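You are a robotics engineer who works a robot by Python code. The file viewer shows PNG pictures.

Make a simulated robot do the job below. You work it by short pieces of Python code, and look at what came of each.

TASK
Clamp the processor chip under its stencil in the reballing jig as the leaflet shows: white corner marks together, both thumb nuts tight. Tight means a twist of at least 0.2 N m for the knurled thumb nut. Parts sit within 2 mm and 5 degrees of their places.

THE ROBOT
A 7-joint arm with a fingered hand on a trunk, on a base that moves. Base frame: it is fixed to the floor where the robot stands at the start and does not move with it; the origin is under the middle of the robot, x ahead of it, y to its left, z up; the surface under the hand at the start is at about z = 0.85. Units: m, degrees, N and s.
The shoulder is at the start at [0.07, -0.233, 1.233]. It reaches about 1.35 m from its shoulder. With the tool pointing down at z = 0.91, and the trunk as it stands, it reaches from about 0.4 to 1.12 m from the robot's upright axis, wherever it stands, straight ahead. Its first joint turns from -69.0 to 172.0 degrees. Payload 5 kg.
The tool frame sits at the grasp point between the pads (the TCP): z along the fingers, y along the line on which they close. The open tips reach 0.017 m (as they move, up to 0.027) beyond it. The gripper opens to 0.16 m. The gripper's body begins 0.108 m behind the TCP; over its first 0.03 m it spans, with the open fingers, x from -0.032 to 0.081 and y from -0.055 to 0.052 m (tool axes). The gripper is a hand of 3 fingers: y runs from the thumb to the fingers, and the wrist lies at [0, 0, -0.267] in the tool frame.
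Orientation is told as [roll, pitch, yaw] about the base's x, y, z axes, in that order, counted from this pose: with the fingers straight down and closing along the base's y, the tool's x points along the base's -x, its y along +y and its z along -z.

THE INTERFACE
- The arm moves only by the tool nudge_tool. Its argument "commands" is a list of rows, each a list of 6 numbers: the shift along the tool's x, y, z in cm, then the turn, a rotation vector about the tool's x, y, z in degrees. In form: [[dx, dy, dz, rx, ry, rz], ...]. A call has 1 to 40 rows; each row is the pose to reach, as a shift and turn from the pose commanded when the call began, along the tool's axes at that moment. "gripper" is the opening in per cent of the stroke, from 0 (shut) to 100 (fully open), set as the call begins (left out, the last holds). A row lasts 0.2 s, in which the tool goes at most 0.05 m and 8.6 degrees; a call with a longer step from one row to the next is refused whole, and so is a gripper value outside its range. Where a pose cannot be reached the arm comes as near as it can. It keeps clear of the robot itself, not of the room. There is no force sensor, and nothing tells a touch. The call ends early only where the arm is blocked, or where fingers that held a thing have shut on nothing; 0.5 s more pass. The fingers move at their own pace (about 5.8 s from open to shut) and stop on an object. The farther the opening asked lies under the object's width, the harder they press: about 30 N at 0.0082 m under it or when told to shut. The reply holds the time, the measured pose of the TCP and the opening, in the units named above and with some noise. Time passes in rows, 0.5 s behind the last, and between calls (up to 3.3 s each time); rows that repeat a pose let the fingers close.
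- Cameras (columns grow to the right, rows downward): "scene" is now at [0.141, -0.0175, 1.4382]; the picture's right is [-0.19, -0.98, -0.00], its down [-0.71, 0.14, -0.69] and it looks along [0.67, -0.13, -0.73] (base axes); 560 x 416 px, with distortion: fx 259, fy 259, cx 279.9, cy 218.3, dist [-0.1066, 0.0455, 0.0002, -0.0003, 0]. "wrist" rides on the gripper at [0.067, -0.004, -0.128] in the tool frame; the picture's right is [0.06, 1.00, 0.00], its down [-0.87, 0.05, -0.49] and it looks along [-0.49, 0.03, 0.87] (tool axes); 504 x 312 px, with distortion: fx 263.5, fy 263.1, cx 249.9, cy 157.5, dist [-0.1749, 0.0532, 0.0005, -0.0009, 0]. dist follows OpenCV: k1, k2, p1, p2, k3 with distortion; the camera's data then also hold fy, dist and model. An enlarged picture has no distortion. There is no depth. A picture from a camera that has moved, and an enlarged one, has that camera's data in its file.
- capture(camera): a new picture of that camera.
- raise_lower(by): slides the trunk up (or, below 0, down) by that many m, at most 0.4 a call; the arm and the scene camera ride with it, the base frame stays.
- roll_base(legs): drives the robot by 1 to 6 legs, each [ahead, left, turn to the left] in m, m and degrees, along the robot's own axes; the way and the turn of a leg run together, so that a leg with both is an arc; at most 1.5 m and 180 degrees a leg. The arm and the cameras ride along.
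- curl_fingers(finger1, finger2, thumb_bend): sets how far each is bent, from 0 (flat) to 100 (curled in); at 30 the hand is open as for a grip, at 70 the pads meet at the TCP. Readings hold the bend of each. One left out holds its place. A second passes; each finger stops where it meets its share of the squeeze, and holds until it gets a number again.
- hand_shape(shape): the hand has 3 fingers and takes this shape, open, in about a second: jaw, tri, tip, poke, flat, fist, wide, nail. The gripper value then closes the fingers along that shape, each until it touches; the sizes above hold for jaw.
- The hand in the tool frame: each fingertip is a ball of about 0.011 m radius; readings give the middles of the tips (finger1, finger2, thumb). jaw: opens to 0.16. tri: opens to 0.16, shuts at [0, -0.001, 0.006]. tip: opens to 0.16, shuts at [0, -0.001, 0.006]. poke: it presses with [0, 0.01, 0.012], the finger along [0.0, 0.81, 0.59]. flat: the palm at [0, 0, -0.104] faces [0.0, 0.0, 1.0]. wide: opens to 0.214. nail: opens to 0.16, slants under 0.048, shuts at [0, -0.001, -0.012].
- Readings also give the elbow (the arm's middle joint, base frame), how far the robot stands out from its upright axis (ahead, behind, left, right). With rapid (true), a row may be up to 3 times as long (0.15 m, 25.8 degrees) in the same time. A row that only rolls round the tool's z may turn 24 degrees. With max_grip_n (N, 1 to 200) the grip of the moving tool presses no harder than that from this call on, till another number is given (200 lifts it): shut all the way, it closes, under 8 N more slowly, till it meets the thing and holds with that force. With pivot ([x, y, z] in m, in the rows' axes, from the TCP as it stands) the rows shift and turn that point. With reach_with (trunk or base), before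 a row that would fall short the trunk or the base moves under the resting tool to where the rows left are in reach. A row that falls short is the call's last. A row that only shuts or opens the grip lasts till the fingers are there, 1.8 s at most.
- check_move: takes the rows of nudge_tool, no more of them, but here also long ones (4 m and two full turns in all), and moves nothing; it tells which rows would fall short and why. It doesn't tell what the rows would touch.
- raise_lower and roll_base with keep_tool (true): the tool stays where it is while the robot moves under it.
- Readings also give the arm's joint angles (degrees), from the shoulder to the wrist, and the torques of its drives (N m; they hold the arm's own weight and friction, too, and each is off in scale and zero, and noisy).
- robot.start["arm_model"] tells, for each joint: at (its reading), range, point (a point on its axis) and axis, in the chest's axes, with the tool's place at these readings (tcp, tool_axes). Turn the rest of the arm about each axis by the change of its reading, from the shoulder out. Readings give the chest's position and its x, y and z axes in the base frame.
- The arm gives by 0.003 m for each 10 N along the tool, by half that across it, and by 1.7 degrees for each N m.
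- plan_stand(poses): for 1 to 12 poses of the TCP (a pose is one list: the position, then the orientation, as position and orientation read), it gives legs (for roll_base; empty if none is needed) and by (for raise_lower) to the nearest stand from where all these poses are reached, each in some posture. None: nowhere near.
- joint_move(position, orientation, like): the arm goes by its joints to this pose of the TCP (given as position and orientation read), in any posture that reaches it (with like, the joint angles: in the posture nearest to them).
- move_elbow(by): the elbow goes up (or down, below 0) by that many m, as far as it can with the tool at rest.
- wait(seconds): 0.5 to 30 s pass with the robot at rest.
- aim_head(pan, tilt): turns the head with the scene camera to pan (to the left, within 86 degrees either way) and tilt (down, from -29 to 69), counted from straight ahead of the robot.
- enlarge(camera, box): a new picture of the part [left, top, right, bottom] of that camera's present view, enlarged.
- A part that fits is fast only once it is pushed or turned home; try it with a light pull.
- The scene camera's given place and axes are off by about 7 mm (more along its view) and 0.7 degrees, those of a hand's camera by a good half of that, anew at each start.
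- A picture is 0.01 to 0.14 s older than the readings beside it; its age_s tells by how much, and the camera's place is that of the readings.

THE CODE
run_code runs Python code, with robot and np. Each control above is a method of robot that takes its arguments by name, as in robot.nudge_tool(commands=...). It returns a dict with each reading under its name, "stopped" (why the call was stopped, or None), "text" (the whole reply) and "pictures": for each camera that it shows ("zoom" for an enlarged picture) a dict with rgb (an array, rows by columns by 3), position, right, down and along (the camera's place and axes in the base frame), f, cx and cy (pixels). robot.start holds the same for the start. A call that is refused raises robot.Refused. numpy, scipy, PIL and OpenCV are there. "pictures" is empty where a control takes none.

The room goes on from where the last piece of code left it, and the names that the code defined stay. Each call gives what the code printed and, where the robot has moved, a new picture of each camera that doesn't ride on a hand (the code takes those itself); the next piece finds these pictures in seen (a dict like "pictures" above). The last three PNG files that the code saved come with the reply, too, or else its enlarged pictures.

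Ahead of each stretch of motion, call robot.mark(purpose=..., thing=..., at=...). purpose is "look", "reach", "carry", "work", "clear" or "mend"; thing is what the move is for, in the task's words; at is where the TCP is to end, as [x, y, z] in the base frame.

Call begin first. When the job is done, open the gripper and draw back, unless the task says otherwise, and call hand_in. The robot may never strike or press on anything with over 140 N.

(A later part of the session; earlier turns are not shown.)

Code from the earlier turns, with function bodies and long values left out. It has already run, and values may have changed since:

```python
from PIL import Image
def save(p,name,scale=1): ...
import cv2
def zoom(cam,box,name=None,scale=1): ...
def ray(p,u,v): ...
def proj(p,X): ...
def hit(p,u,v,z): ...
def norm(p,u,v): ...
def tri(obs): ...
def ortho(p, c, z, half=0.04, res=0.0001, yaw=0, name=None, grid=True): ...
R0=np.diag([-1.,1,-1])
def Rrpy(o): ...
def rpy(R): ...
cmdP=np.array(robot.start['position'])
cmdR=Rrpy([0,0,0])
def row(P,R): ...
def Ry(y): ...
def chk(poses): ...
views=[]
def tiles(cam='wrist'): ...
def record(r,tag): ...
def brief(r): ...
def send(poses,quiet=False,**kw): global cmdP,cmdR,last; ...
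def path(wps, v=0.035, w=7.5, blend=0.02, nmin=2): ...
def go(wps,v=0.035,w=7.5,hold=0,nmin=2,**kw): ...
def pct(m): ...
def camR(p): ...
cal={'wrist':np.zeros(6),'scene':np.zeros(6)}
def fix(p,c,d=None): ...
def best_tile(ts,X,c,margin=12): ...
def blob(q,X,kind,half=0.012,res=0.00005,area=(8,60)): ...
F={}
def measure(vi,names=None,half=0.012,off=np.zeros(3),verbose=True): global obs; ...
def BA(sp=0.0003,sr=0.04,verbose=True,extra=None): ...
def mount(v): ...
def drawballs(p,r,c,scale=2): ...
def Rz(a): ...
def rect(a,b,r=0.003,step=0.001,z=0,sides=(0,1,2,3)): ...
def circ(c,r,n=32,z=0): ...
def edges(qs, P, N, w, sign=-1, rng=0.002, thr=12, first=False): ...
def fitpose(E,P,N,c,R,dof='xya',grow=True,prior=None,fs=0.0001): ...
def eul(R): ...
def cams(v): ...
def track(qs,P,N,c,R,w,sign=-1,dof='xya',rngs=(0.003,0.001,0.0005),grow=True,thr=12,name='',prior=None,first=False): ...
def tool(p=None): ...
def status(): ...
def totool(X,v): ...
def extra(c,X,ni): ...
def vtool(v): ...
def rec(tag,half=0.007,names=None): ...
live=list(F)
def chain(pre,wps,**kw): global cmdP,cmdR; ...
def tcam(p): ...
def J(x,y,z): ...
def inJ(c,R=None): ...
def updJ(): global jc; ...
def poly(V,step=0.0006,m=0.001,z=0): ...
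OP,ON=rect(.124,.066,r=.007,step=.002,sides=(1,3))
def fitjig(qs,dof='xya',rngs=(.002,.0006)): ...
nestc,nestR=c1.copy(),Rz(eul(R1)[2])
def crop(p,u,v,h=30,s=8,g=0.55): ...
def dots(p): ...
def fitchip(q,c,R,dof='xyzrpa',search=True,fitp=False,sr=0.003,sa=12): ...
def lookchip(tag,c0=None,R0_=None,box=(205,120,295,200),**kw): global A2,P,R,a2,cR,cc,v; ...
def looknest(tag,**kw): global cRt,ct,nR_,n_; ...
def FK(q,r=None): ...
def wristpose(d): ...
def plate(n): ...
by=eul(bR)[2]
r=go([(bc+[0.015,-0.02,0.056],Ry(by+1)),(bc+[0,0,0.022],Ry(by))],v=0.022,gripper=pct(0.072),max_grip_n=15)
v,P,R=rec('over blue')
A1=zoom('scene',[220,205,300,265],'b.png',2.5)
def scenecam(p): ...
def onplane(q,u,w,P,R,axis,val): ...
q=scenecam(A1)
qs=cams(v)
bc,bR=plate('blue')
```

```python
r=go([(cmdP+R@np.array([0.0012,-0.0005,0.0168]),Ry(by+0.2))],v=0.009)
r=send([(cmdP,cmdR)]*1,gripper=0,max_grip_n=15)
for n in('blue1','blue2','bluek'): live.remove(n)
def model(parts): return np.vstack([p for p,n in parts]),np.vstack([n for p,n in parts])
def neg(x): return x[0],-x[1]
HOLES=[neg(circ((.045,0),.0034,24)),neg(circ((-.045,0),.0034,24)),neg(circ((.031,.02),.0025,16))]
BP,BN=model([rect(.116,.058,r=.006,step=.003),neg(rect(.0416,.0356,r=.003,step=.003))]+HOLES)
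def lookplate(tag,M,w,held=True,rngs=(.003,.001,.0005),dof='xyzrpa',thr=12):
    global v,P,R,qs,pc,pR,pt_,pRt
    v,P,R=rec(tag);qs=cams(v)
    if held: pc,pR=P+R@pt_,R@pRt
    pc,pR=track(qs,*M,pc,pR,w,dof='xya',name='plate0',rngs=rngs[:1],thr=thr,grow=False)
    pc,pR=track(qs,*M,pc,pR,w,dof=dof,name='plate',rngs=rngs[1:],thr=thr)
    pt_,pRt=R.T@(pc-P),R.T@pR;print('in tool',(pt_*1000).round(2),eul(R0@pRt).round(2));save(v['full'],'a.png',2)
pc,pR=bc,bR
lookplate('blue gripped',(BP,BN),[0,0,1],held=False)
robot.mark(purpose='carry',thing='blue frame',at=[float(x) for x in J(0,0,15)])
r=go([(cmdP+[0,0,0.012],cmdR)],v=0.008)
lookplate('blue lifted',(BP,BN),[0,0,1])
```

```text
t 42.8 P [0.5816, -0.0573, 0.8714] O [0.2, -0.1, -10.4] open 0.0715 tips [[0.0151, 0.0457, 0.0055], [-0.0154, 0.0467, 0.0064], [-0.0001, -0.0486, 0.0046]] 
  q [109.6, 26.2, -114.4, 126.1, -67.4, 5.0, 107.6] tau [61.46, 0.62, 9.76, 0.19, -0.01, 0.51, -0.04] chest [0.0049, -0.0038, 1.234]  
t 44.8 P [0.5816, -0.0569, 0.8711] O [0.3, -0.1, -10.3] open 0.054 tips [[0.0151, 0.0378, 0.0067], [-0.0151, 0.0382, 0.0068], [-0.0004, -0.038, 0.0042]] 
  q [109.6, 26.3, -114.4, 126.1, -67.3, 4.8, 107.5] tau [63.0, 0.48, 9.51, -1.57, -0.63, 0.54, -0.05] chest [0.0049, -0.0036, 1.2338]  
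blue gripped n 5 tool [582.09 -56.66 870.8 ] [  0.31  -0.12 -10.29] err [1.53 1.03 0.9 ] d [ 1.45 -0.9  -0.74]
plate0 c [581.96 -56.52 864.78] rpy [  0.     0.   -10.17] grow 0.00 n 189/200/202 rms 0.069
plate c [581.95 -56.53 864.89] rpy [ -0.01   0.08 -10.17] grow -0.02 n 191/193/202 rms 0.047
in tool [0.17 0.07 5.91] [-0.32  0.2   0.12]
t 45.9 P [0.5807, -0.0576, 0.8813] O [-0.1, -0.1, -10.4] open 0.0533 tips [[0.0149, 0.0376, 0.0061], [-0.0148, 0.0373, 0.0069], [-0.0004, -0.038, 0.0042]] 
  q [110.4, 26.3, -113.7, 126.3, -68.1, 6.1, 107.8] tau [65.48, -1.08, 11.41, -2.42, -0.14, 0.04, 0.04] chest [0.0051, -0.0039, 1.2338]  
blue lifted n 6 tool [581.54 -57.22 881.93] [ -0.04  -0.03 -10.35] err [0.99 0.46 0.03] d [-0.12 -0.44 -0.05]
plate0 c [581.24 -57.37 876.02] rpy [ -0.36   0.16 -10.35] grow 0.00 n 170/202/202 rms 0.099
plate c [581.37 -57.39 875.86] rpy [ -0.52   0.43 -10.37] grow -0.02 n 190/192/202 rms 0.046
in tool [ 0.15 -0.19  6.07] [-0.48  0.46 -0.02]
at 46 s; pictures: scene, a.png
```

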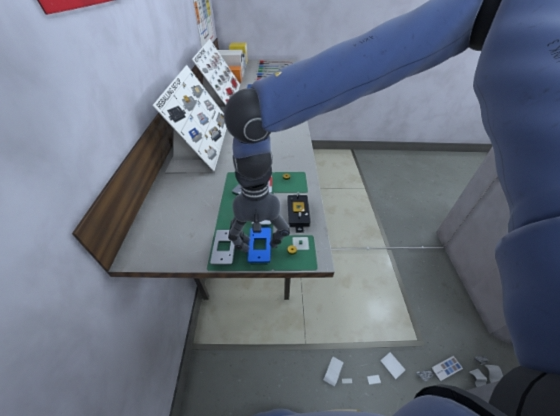

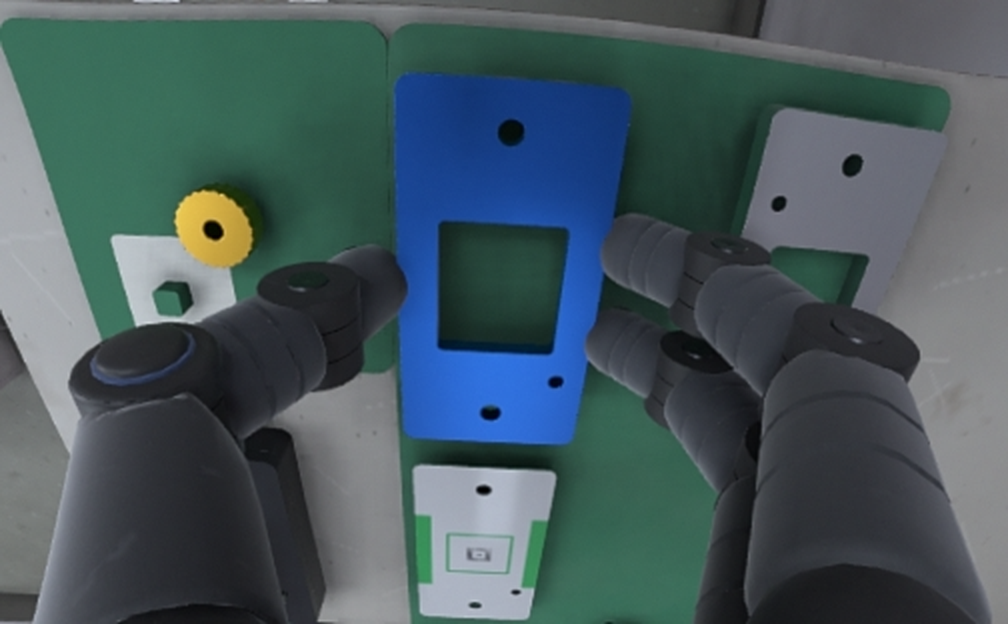

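```python
vi={v_['tag']:i for i,v_ in enumerate(views)};ims=[]
EP,EN=rect(.124,.066,r=.007,step=.002,sides=(0,2));kk=np.abs(EP[:,1])>0.014;EP,EN=EP[kk],EN[kk]
for tag in ('over jig','over nest2','beside nest'):
    q_=cams(views[vi[tag]])
    j,jR=fitjig(q_,'xyza')
    j2,jR2=track(q_,*model([(OP,ON),(EP,EN)]),j,jR,[1/3]*3,sign=1,dof='xyza',name='outline',rngs=(.001,.0005),grow=False)
    row_=[]
    for x,y,z in((-45,0,25),(45,0,25),(31,20,13.5)):
        X=j+jR@np.array([x,y,z])/1000;b=best_tile(views[vi[tag]]['tiles'],X,cal['wrist']);q=fix(b[1],cal['wrist'],views[vi[tag]]['d'])
        im=ortho(q,X,X[2],half=.005,res=.00003,yaw=eul(jR)[2]).copy();n=im.shape[0]//2;cv2.drawMarker(im,(n,n),(255,0,0),0,14);cv2.circle(im,(n,n),60,(255,0,0),1);row_.append(im)
        print('  slope',(jR.T@(X-q['position']))[:2]/(q['position'][2]-X[2]))
    ims.append(np.hstack(row_))
Image.fromarray(np.vstack(ims)).save('a.png')
```

```text
jig c [ 703.18 -196.45  868.68] rpy [  0.     0.   -10.47] grow 0.09 n 106/106/145 rms 0.047
outline c [ 703.53 -196.52  868.28] rpy [  0.     0.   -10.46] grow 0.00 n 84/84/134 rms 0.034
  slope [0.1465 0.0288]
  slope [0.7069 0.0288]
  slope [0.5783 0.143 ]
jig c [ 703.16 -196.44  868.71] rpy [  0.     0.   -10.48] grow 0.08 n 112/113/145 rms 0.036
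outline c [ 703.52 -196.51  868.48] rpy [  0.     0.   -10.47] grow 0.00 n 100/101/134 rms 0.037
  slope [0.1749 0.0235]
  slope [0.8974 0.0235]
  slope [0.7187 0.1685]
jig c [ 703.14 -196.41  868.61] rpy [  0.    0.  -10.5] grow 0.07 n 107/107/145 rms 0.035
outline c [ 703.49 -196.47  868.41] rpy [  0.     0.   -10.49] grow 0.00 n 96/96/134 rms 0.025
  slope [0.2165 0.0428]
  slope [1.0859 0.0428]
  slope [0.8556 0.2124]
at 46 s; pictures: a.png
```

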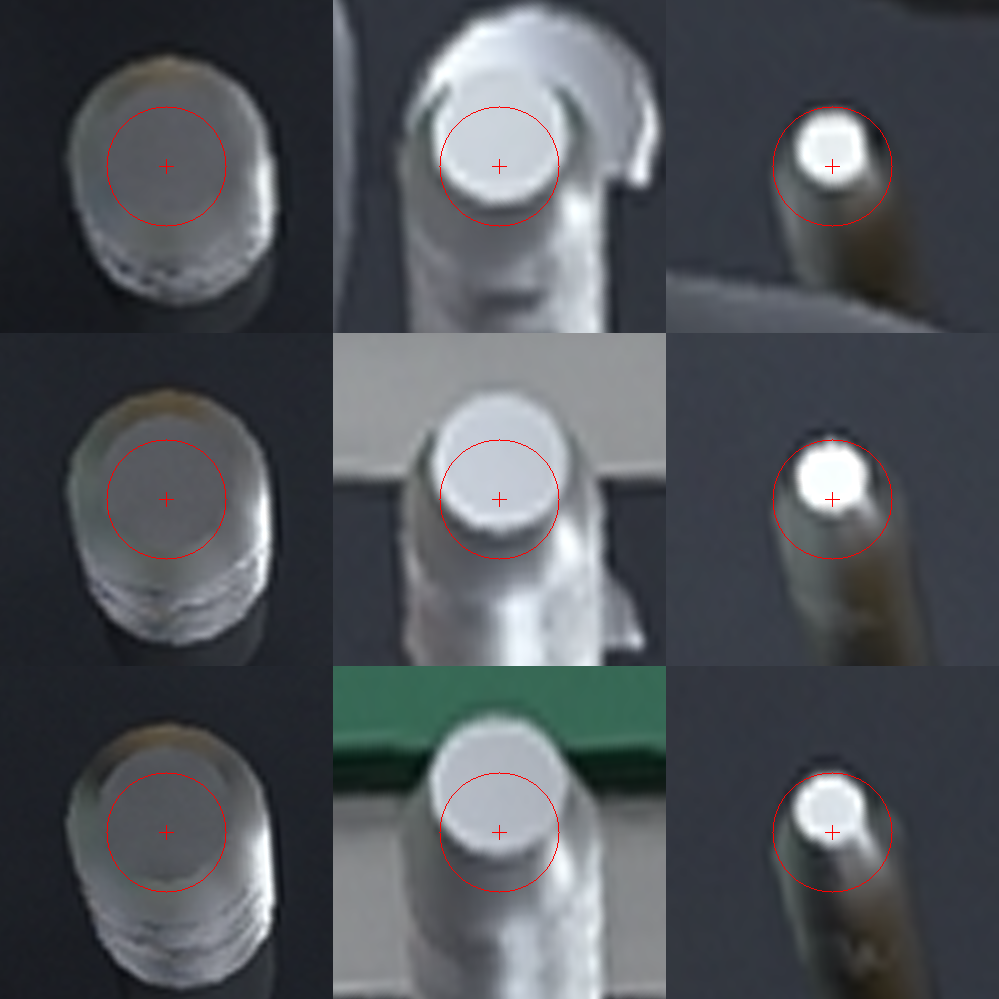

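```python
jc=np.array([0.70345,-0.19648,0.86855]);JY=-10.47;JR=Rz(JY)
TP,TN=poly([(-.0289,-.0257),(-.0207,-.0257),(-.0289,-.0175)]);JP=np.vstack([TP,OP,EP]);JN=np.vstack([TN,-ON,-EN])
def toolfor(c,Rp): 
    Rt=Rp@pRt.T;return c-Rt@pt_,Rt
Pt,Rt=toolfor(J(0,0,35),JR);p0=cmdP.copy()
r=go([(p0+[0.012,-0.012,0.045],Rt),(Pt+[-0.008,0.010,0.022],Rt),(Pt,Rt)],v=0.03)
lookplate('blue over jig',(BP,BN),[0,0,1]);print(inJ(pc,pR))
A1=zoom('scene',[260,175,340,235],'b.png',2.5)
```

```text
t 48.4 P [0.7037, -0.1957, 0.9089] O [0.5, -0.4, -10.4] open 0.0533 tips [[0.0149, 0.0376, 0.0061], [-0.0148, 0.0373, 0.0069], [-0.0004, -0.038, 0.0042]] 
  q [114.0, 37.9, -118.8, 114.0, -69.7, 11.0, 83.8] tau [69.98, -4.78, 13.08, -3.49, 0.18, 0.2, -0.01] chest [0.0059, -0.005, 1.2336]  
blue over jig n 3 tool [ 705.07 -196.25  909.37] [  0.52  -0.45 -10.35] err [ 1.49  0.11 -0.25] d [0.71 0.26 0.06]
plate0 c [ 704.82 -196.39  903.3 ] rpy [  0.03   0.02 -10.36] grow 0.00 n 149/202/202 rms 0.113
plate c [ 704.73 -196.32  903.77] rpy [ -0.41   0.46 -10.47] grow 0.03 n 156/192/202 rms 0.092
in tool [ 0.36 -0.18  5.59] [-0.92  0.9  -0.13]
[ 1.23  0.39 35.22] [-0.41  0.46 -0.  ]
at 48 s; pictures: scene, a.png, b.png
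```

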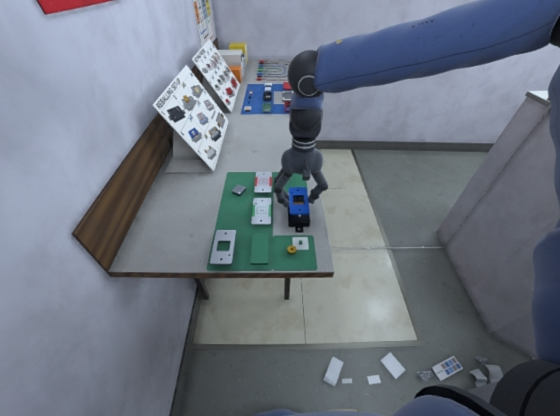

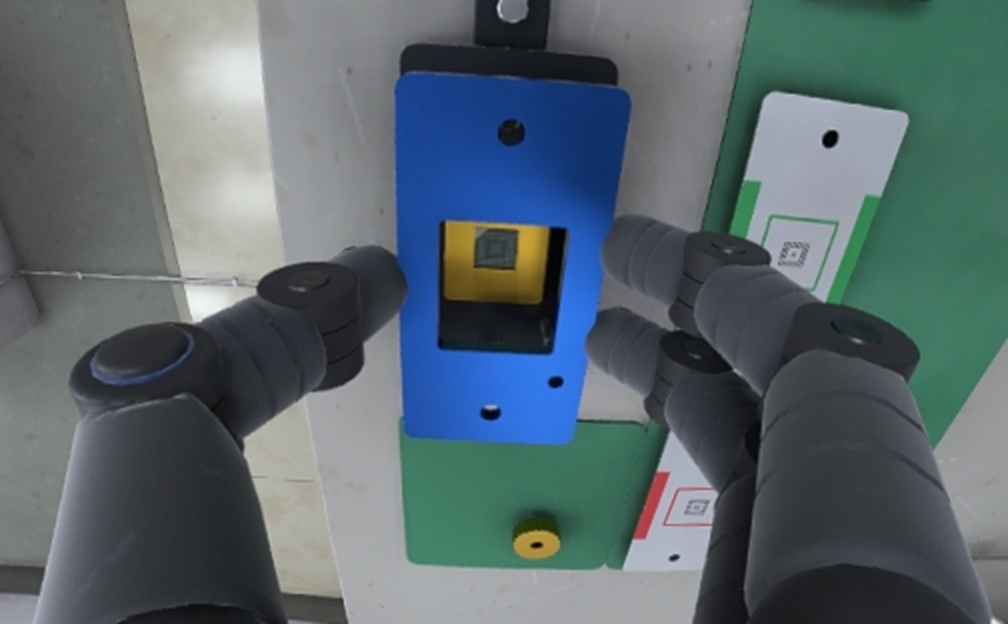

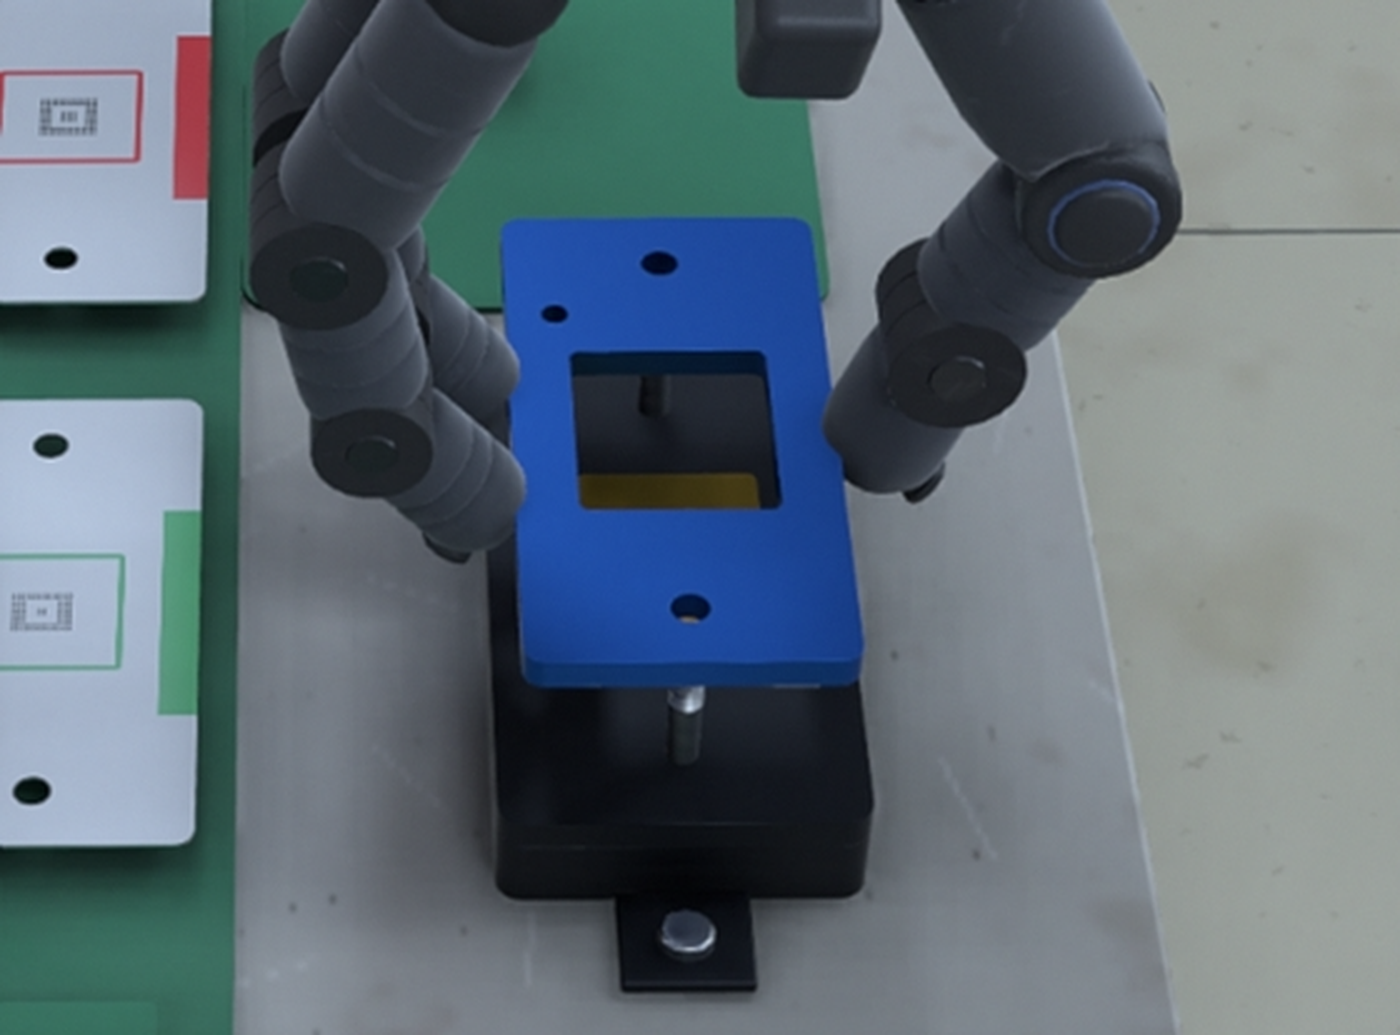

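```python
nestc=np.array([0.7035,-0.1970,0.8749])
n_,nR_=track(qs,*rect(.04,.034,sides=(0,1,3)),nestc,nestR,[1,0,0],name='nest',rngs=(.0015,.0005),dof='xya',grow=False)
kk=JP[:,0]<-0.05;j,jR=track(qs,JP[kk],JN[kk],jc,JR,[1/3]*3,dof='xya',name='jig',rngs=(.0015,.0005),grow=False)
d=jR.T@(pc-j);print(d*1000)
if np.abs(j-jc).max()<0.0008:
    p1=cmdP-JR@np.array([d[0]*0.8,d[1],0.0015])
    r=send([(p1,cmdR)]+[(p1+[0,0,-z],cmdR) for z in (0.0015,0.0035,0.0065,0.010)])
    lookplate('blue on studs',(BP,BN),[0,0,1]);print(inJ(pc,pR))
    A1=zoom('scene',[260,175,340,235],'b.png',2.5)
```

```text
nest c [ 703.36 -196.98  874.9 ] rpy [  0.     0.   -10.26] grow 0.00 n 80/80/96 rms 0.033
jig c [ 703.42 -196.47  868.55] rpy [  0.     0.   -10.49] grow 0.00 n 15/15/18 rms 0.050
[ 1.2611  0.3774 35.2214]
t 49.6 P [0.703, -0.1965, 0.8982] O [0.5, -0.4, -10.4] open 0.0533 tips [[0.0149, 0.0376, 0.0061], [-0.0148, 0.0373, 0.0069], [-0.0004, -0.038, 0.0042]] 
  q [113.1, 37.9, -118.9, 114.2, -69.4, 10.0, 84.0] tau [68.27, -4.37, 13.23, -4.19, 0.26, 0.56, -0.08] chest [0.0061, -0.0051, 1.2336]  
blue on studs n 3 tool [ 702.83 -195.84  898.42] [  0.41  -0.5  -10.36] err [0.32 0.7  0.29] d [0.66 0.45 0.73]
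plate0 c [ 702.52 -195.91  892.82] rpy [ -0.51   0.4  -10.46] grow 0.00 n 120/202/202 rms 0.127
plate c [ 702.89 -195.93  891.76] rpy [ -0.2  -0.4 -10.4] grow -0.04 n 165/187/202 rms 0.098
in tool [-0.01 -0.12  6.66] [-0.61  0.11 -0.04]
[-0.65  0.44 23.21] [-0.2  -0.4   0.07]
at 50 s; pictures: scene, a.png, b.png
```

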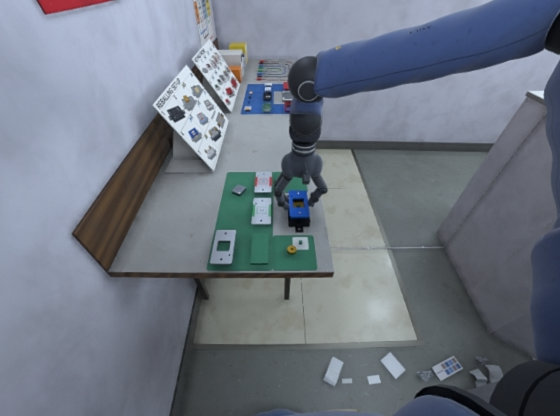

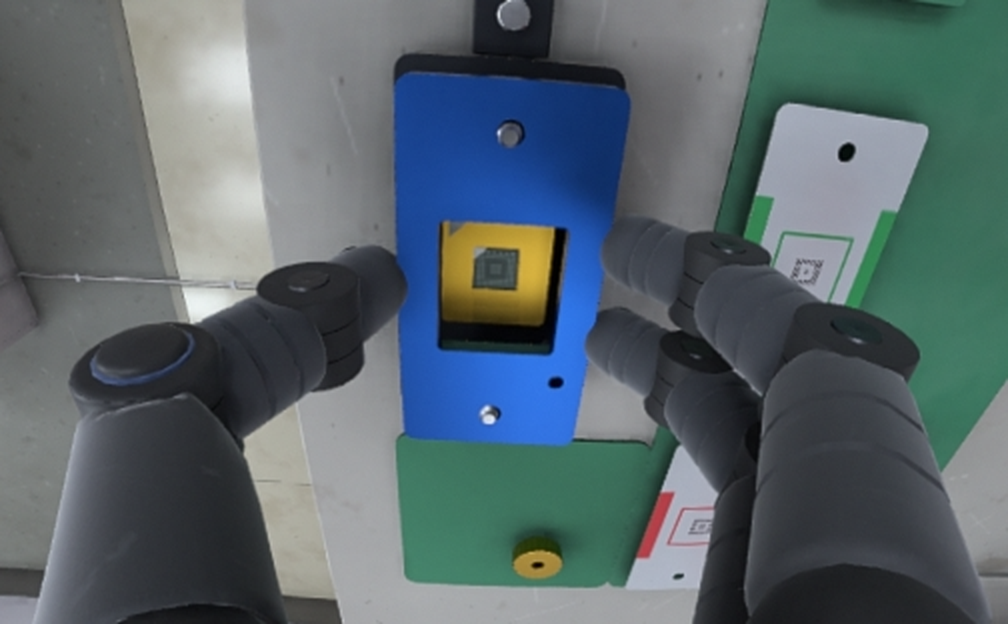

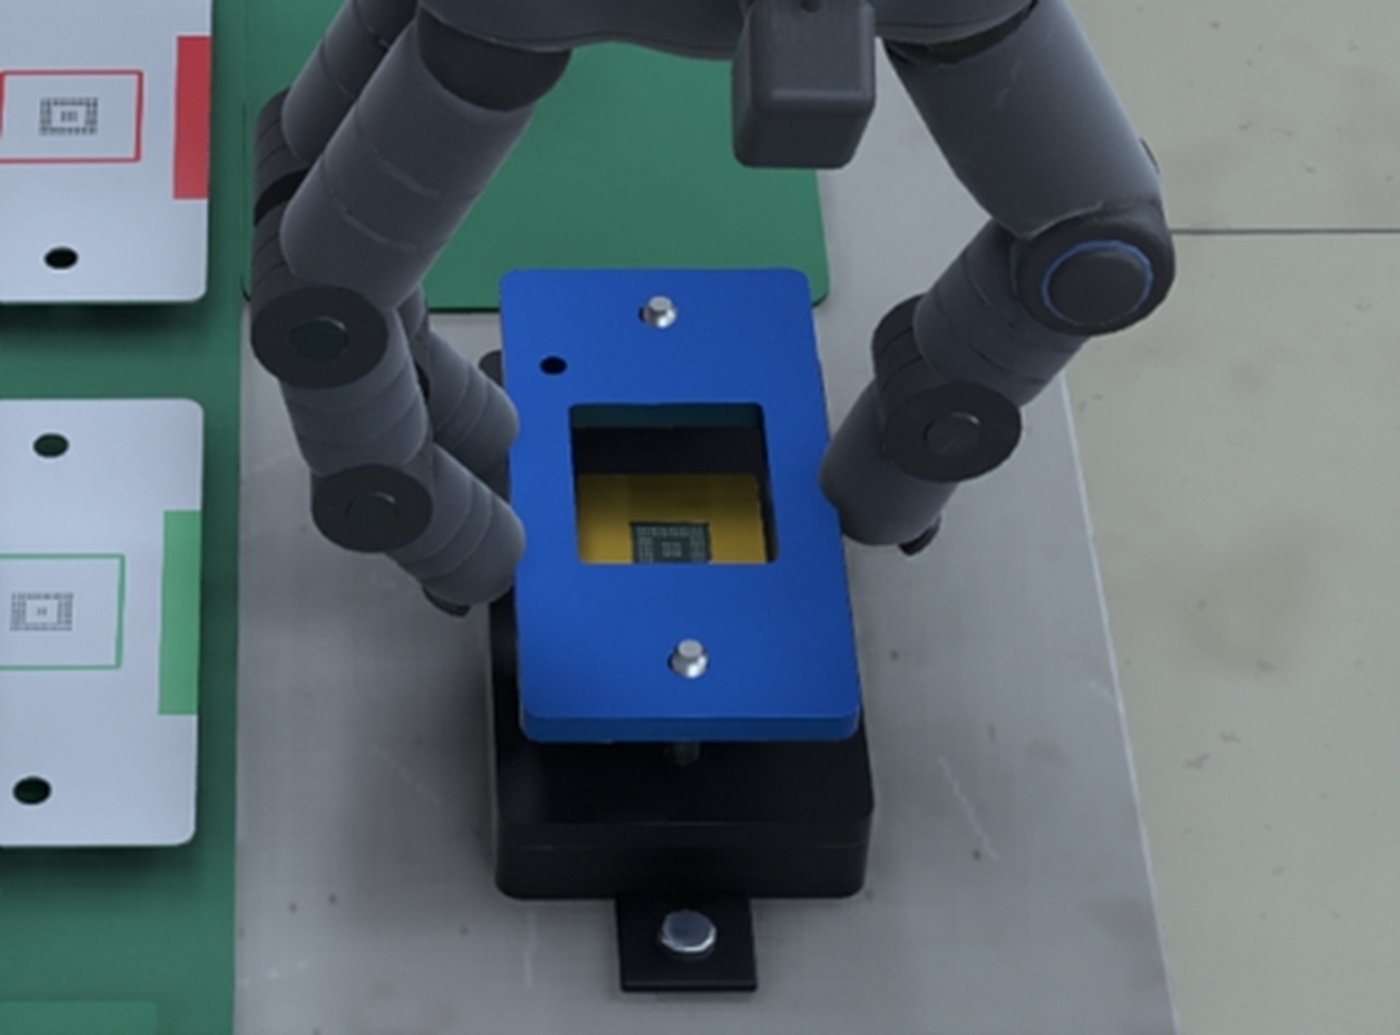

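```python
d=JR@np.array([0.0005,-0.0007,0]);p1=cmdP.copy()
r=send([(p1+d*s+[0,0,-z],cmdR) for s,z in ((.5,0.002),(1,0.006),(1,0.0095),(1,0.012),(1,0.0138))])
BP2,BN2=model([rect(.116,.058,r=.006,step=.003),neg(rect(.0416,.0356,r=.003,step=.003))])
lookplate('blue down',(BP2,BN2),[-0.7,0,1]);print(inJ(pc,pR))
A1=zoom('scene',[260,175,340,235],'b.png',2.5)
```

```text
t 50.8 P [0.7038, -0.1964, 0.8847] O [0.6, -0.4, -10.4] open 0.0532 tips [[0.0151, 0.0379, 0.0057], [-0.0147, 0.0377, 0.0072], [-0.0004, -0.038, 0.0042]] 
  q [112.1, 38.1, -119.1, 113.9, -68.8, 9.0, 83.7] tau [67.38, -1.33, 12.49, -3.16, -0.6, -0.3, 0.16] chest [0.0059, -0.0047, 1.2336]  
blue down n 3 tool [ 703.97 -197.44  885.66] [  0.49  -0.52 -10.35] err [ 1.09 -0.11  1.34] d [-0.26  0.24  0.28]
plate0 c [ 703.84 -197.19  879.01] rpy [ -0.13  -0.41 -10.51] grow 0.00 n 108/138/138 rms 0.077
plate c [ 703.73 -197.22  879.32] rpy [  0.03   0.15 -10.44] grow -0.01 n 124/126/138 rms 0.039
in tool [0.33 0.12 6.34] [-0.46  0.67 -0.1 ]
[ 0.41 -0.68 10.77] [0.03 0.15 0.03]
at 51 s; pictures: scene, a.png, b.png
```

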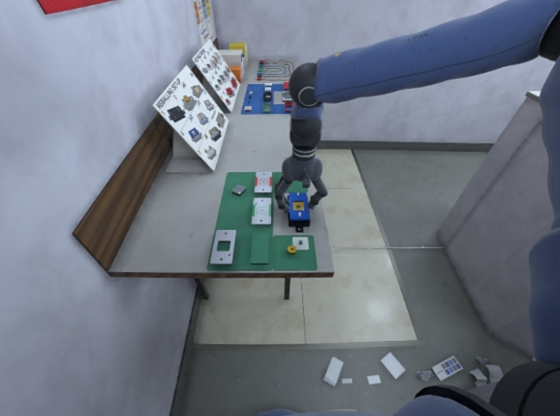

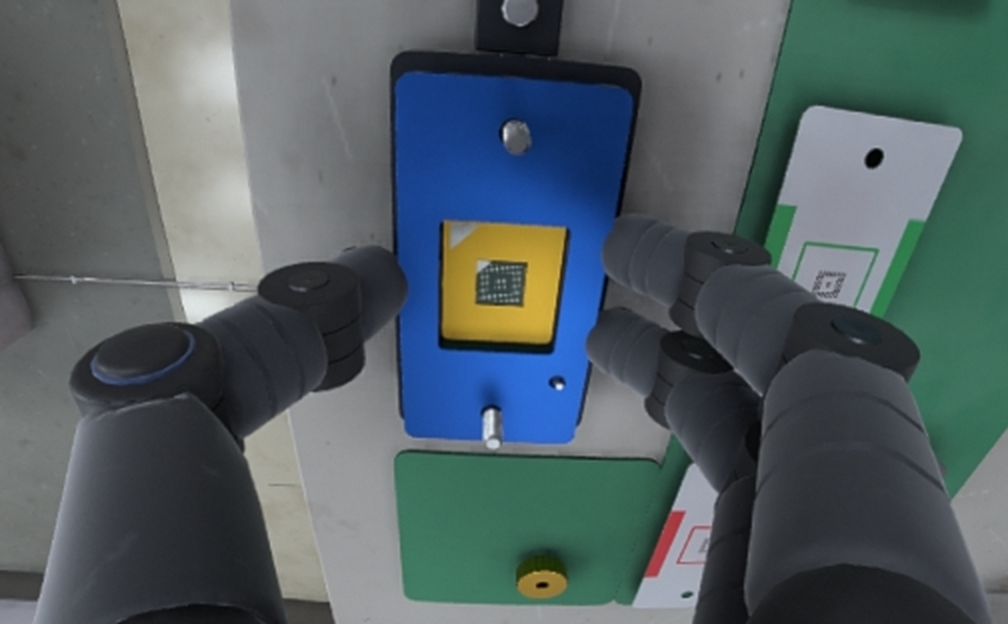

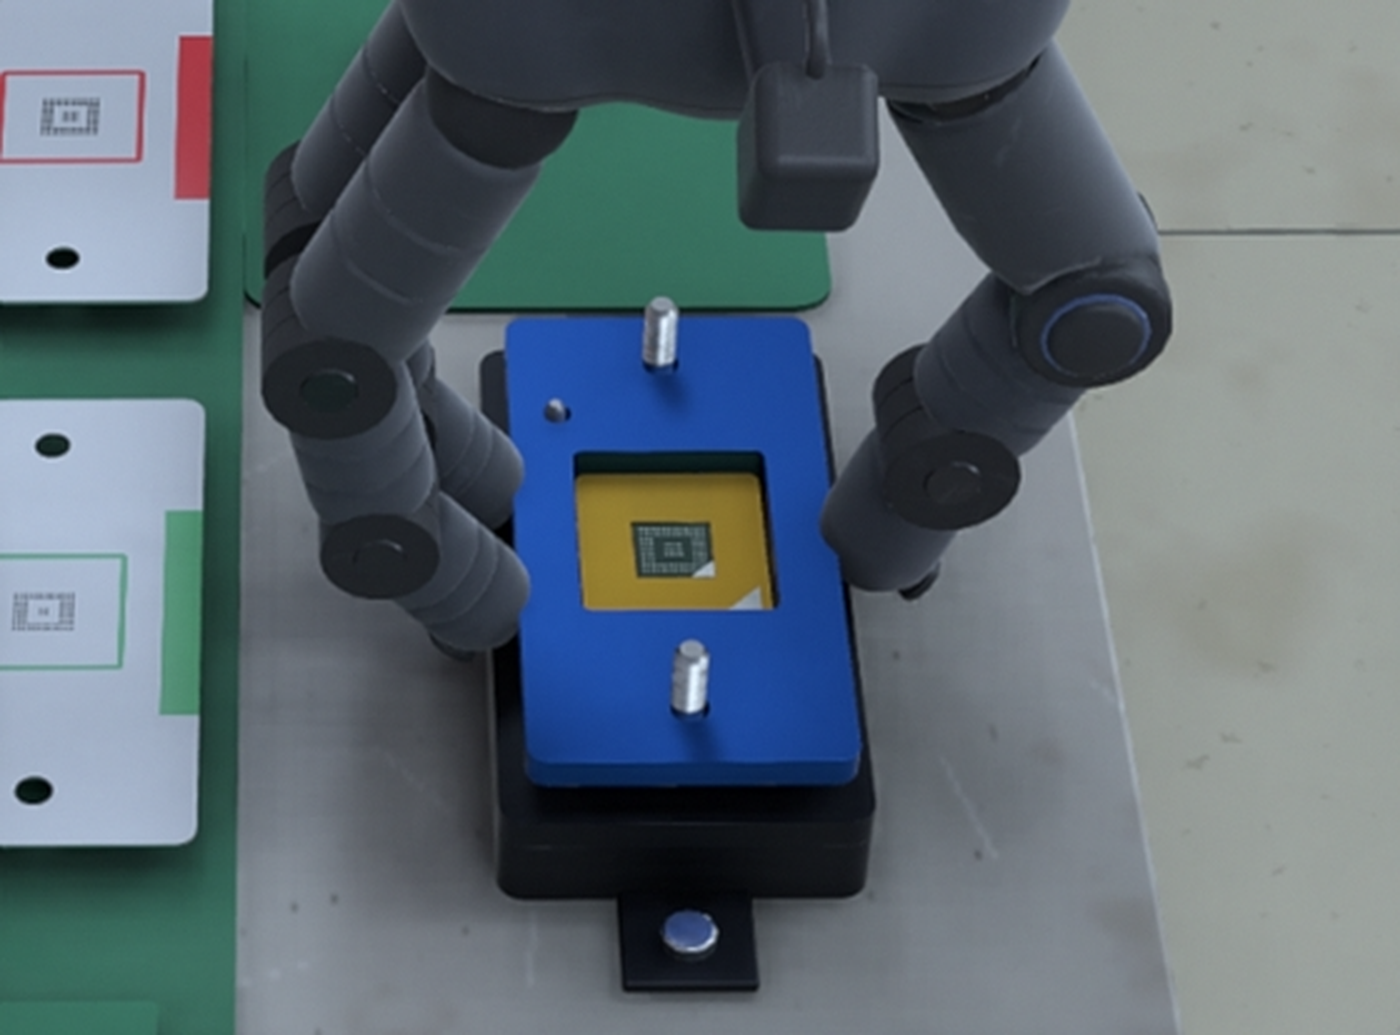

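```python
robot.mark(purpose='clear',thing='blue frame',at=[float(x) for x in cmdP+[0,0,0.04]])
r=send([(cmdP,cmdR)],gripper=pct(0.068))
pc=J(0,0,6);pR=JR
lookplate('blue released',(BP2,BN2),[-0.7,0,1],held=False);print(inJ(pc,pR))
A1=zoom('scene',[260,175,340,235],'b.png',2.5)
```

```text
t 52.0 P [0.7037, -0.1981, 0.8835] O [0.5, -0.4, -10.4] open 0.0674 tips [[0.0144, 0.0447, 0.006], [-0.0148, 0.0441, 0.007], [-0.0005, -0.0453, 0.0053]] 
  q [112.0, 38.0, -119.2, 113.9, -68.9, 8.9, 83.7] tau [66.89, -4.5, 11.55, -1.8, 0.14, 0.21, 0.12] chest [0.0059, -0.005, 1.2336]  
blue released n 3 tool [ 703.39 -197.73  884.36] [  0.47  -0.56 -10.4 ] err [ 0.52 -0.4   0.04] d [0.55 0.77 0.24]
plate0 c [ 703.41 -197.03  874.55] rpy [  0.     0.   -10.48] grow 0.00 n 103/137/138 rms 0.123
plate c [ 703.64 -196.93  873.76] rpy [ -0.13   0.02 -10.48] grow 0.05 n 136/136/138 rms 0.034
in tool [ 0.    0.74 10.61] [-0.6   0.58 -0.08]
[ 0.27 -0.41  5.21] [-0.13  0.02 -0.01]
at 52 s; pictures: scene, a.png, b.png
```

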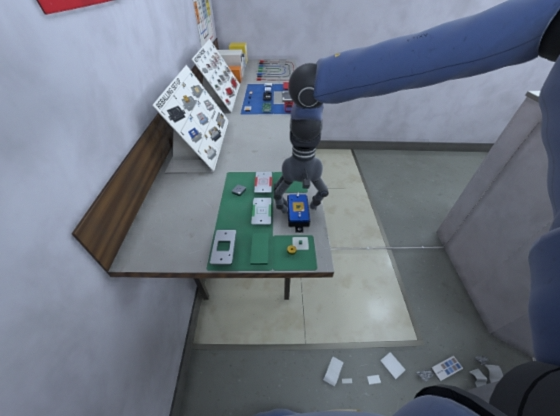

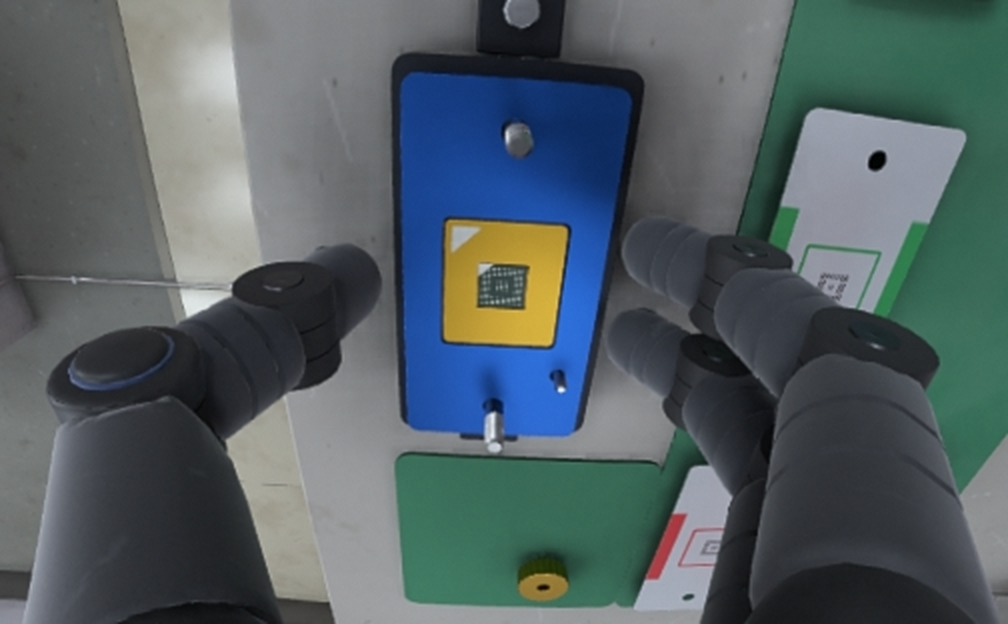

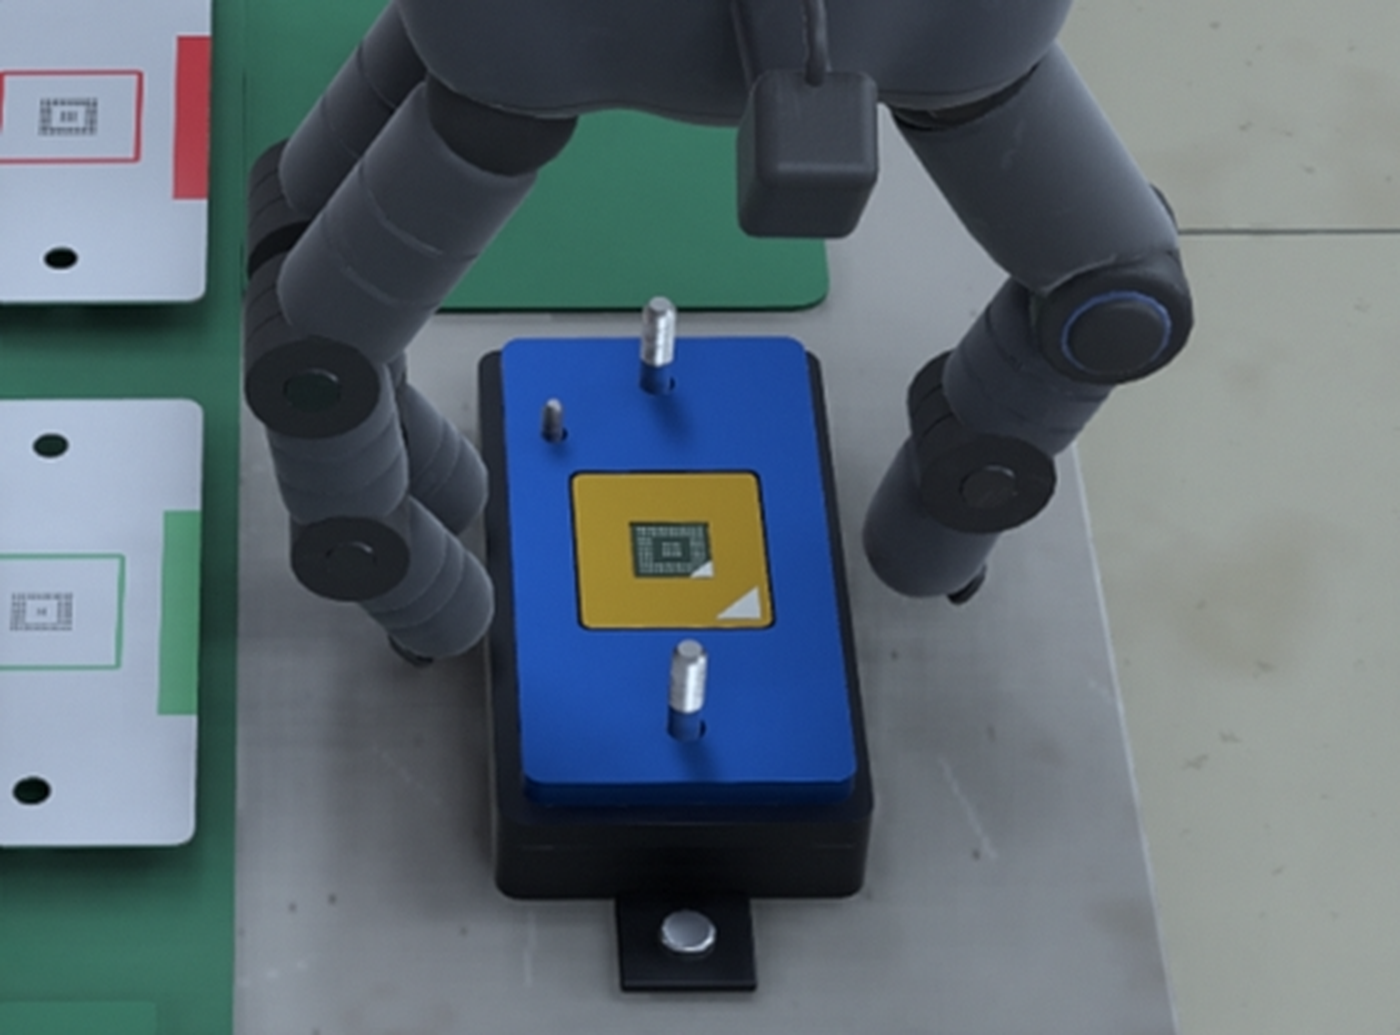

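```python
A1=zoom('scene',[220,215,300,275]);q=scenecam(A1);ortho(q,bc,0.8587,half=.06,res=.0002,yaw=JY,name='c.png')
r=go([(cmdP+[0,0,0.045],Ry(JY))],v=0.025,quiet=True)
sc_,sR=plate('red');sy=eul(sR)[2];print(sc_,sy)
robot.mark(purpose='reach',thing='red stencil',at=[float(x) for x in sc_+[0,0,-0.003]])
r=robot.hand_shape(shape='nail');last=r;brief(r)
r=go([(sc_+[-0.03,-0.015,0.06],Ry(sy)),(sc_+[0.001,0.001,0.02],Ry(sy+0.1))],v=0.022,gripper=pct(0.059),max_grip_n=6)
v,P,R=rec('over red');save(v['full'],'a.png',2)
A1=zoom('scene',[225,150,305,210],'b.png',2.5)
```

```text
scene shift [-0.1534  0.0411  0.    ] 5
[ 0.8669 -0.1099  0.8591] -10.481728812374445
t 54.0 P [0.7014, -0.1965, 0.9294] O [0.1, 0.1, -10.3] open 0.1594 tips [[0.0152, 0.0888, 0.0065], [-0.0142, 0.09, 0.0069], [0.0004, -0.0895, 0.0057]] 
  q [115.3, 38.0, -117.9, 114.1, -71.4, 13.1, 83.8] tau [67.54, -5.2, 12.43, -3.06, 0.07, 0.02, 0.28] chest [0.0058, -0.005, 1.2334]  
t 56.8 P [0.8682, -0.1098, 0.8795] O [0.0, 0.1, -10.3] open 0.0596 tips [[0.0151, 0.04, -0.0024], [-0.0156, 0.0401, -0.0029], [0.0004, -0.0413, -0.0047]] 
  q [107.6, 21.5, -119.4, 85.7, -68.5, 17.8, 73.7] tau [84.48, -0.01, 12.34, -5.64, 0.19, 0.26, 0.25] chest [0.0069, -0.0046, 1.2325]  
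over red n 3 tool [ 868.81 -109.07  879.59] [  0.03   0.2  -10.37] err [ 0.95 -0.15  0.52] d [ 0.4  -1.31  0.3 ]
at 57 s; pictures: scene, c.png, a.png, b.png
```

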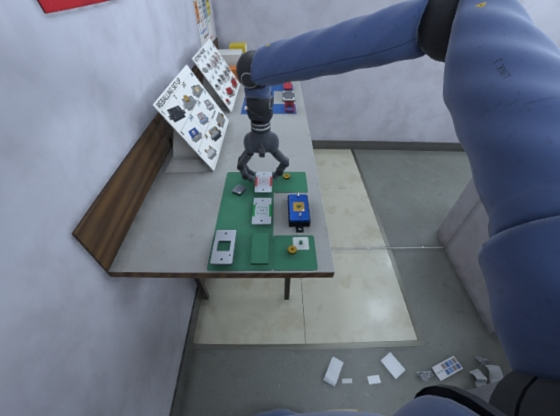

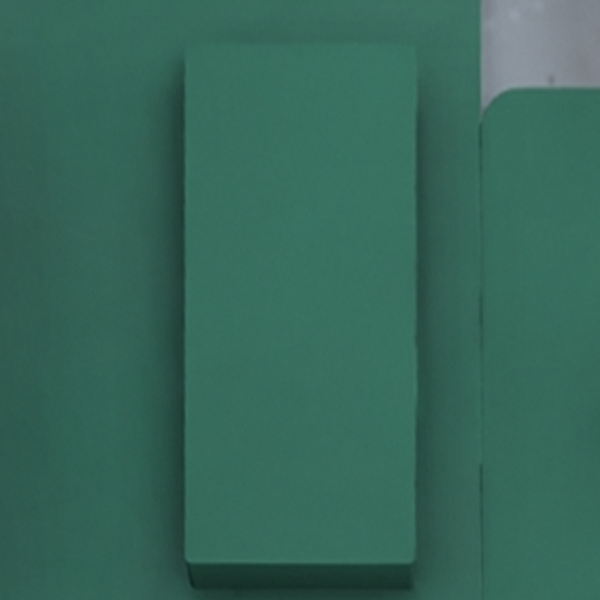

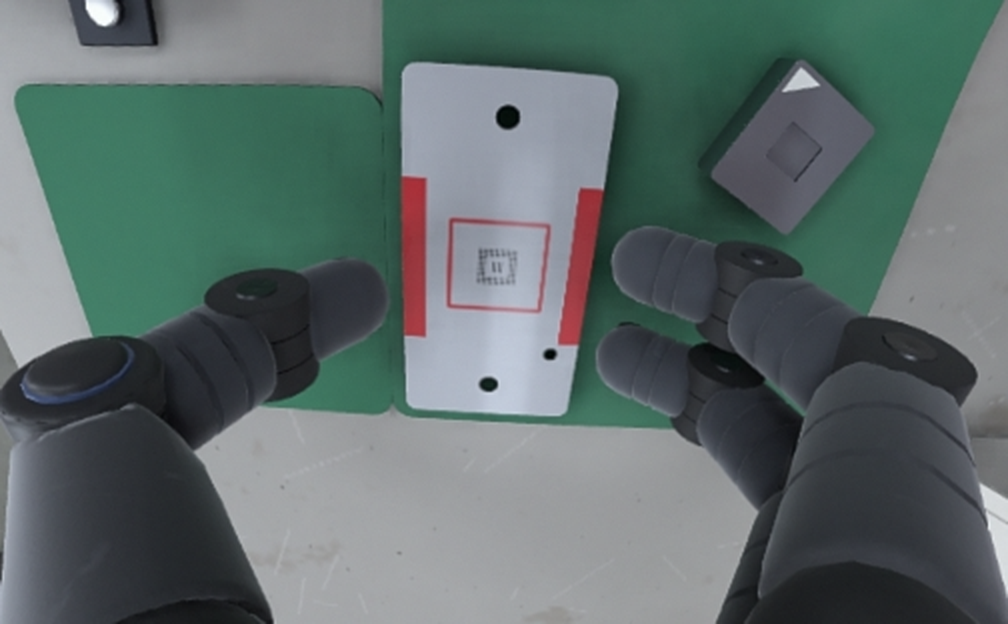

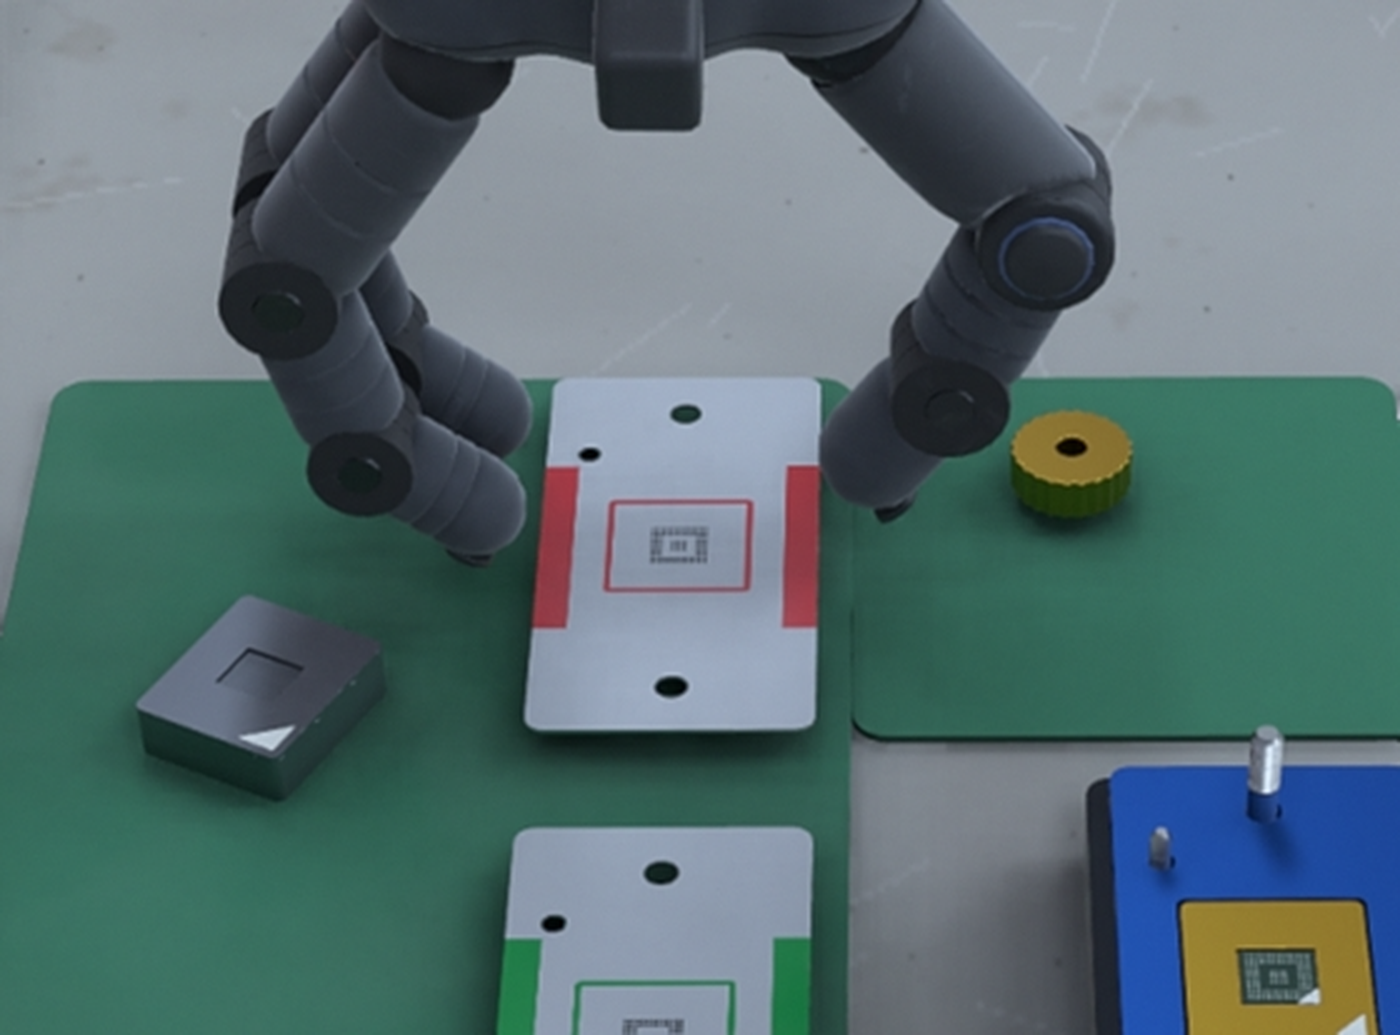

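```python
SP,SN=model([rect(.116,.058,r=.006,step=.003)]+HOLES)
qs=cams(v);sc_,sR=plate('red');pc,pR=track(qs,SP,SN,sc_,sR,[1,0,0],dof='xyza',name='red');d=R.T@(pc-P);print(d*1000)
p1=cmdP+R@(d-np.array([0,-0.0002,0.0058]))
r=go([(p1,cmdR)],v=0.007,gripper=pct(0.063),max_grip_n=8)
r=send([(p1+[0,0,-z],cmdR) for z in (0.002,0.0055,0.0076)],gripper=pct(0.055))
lookplate('red beside',(SP,SN),[1,0,0],held=False)
A1=zoom('scene',[225,150,305,210],'b.png',2.5)
```

```text
red c [ 866.98 -109.62  859.09] rpy [  0.     0.   -10.49] grow 0.02 n 162/162/162 rms 0.025
[ 1.6274 -0.8803 20.5064]
t 58.3 P [0.8677, -0.1105, 0.8642] O [0.1, 0.0, -10.3] open 0.0618 tips [[0.0148, 0.0423, 0.0002], [-0.0145, 0.0419, -0.0019], [0.0001, -0.044, -0.0017]] 
  q [106.9, 21.4, -120.2, 85.9, -67.2, 17.0, 74.2] tau [83.59, -0.21, 12.16, -5.17, 0.07, 0.19, 0.19] chest [0.0063, -0.0041, 1.2329]  
t 59.3 P [0.8665, -0.1079, 0.8616] O [0.5, 0.0, -10.3] open 0.0585 tips [[0.0151, 0.038, -0.0028], [-0.0145, 0.0376, -0.0029], [0.0004, -0.0382, -0.0061]] 
  q [106.5, 21.6, -120.0, 85.9, -66.8, 16.7, 74.1] tau [73.35, 1.64, 8.66, -3.96, -0.29, -0.1, 0.28] chest [0.0056, -0.0041, 1.2343]  
red beside n 3 tool [ 866.35 -109.23  861.22] [  0.49  -0.02 -10.41] err [0.27 0.06 4.45] d [-0.61 -2.   -0.18]
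plate0 c [ 867.32 -109.43  859.09] rpy [  0.     0.   -10.33] grow 0.00 n 151/162/162 rms 0.093
plate c [ 867.18 -109.43  859.39] rpy [  0.08   0.07 -10.33] grow 0.01 n 152/159/162 rms 0.042
in tool [-0.85 -0.07  1.83] [-0.42  0.09  0.08]
at 59 s; pictures: scene, a.png, b.png
```

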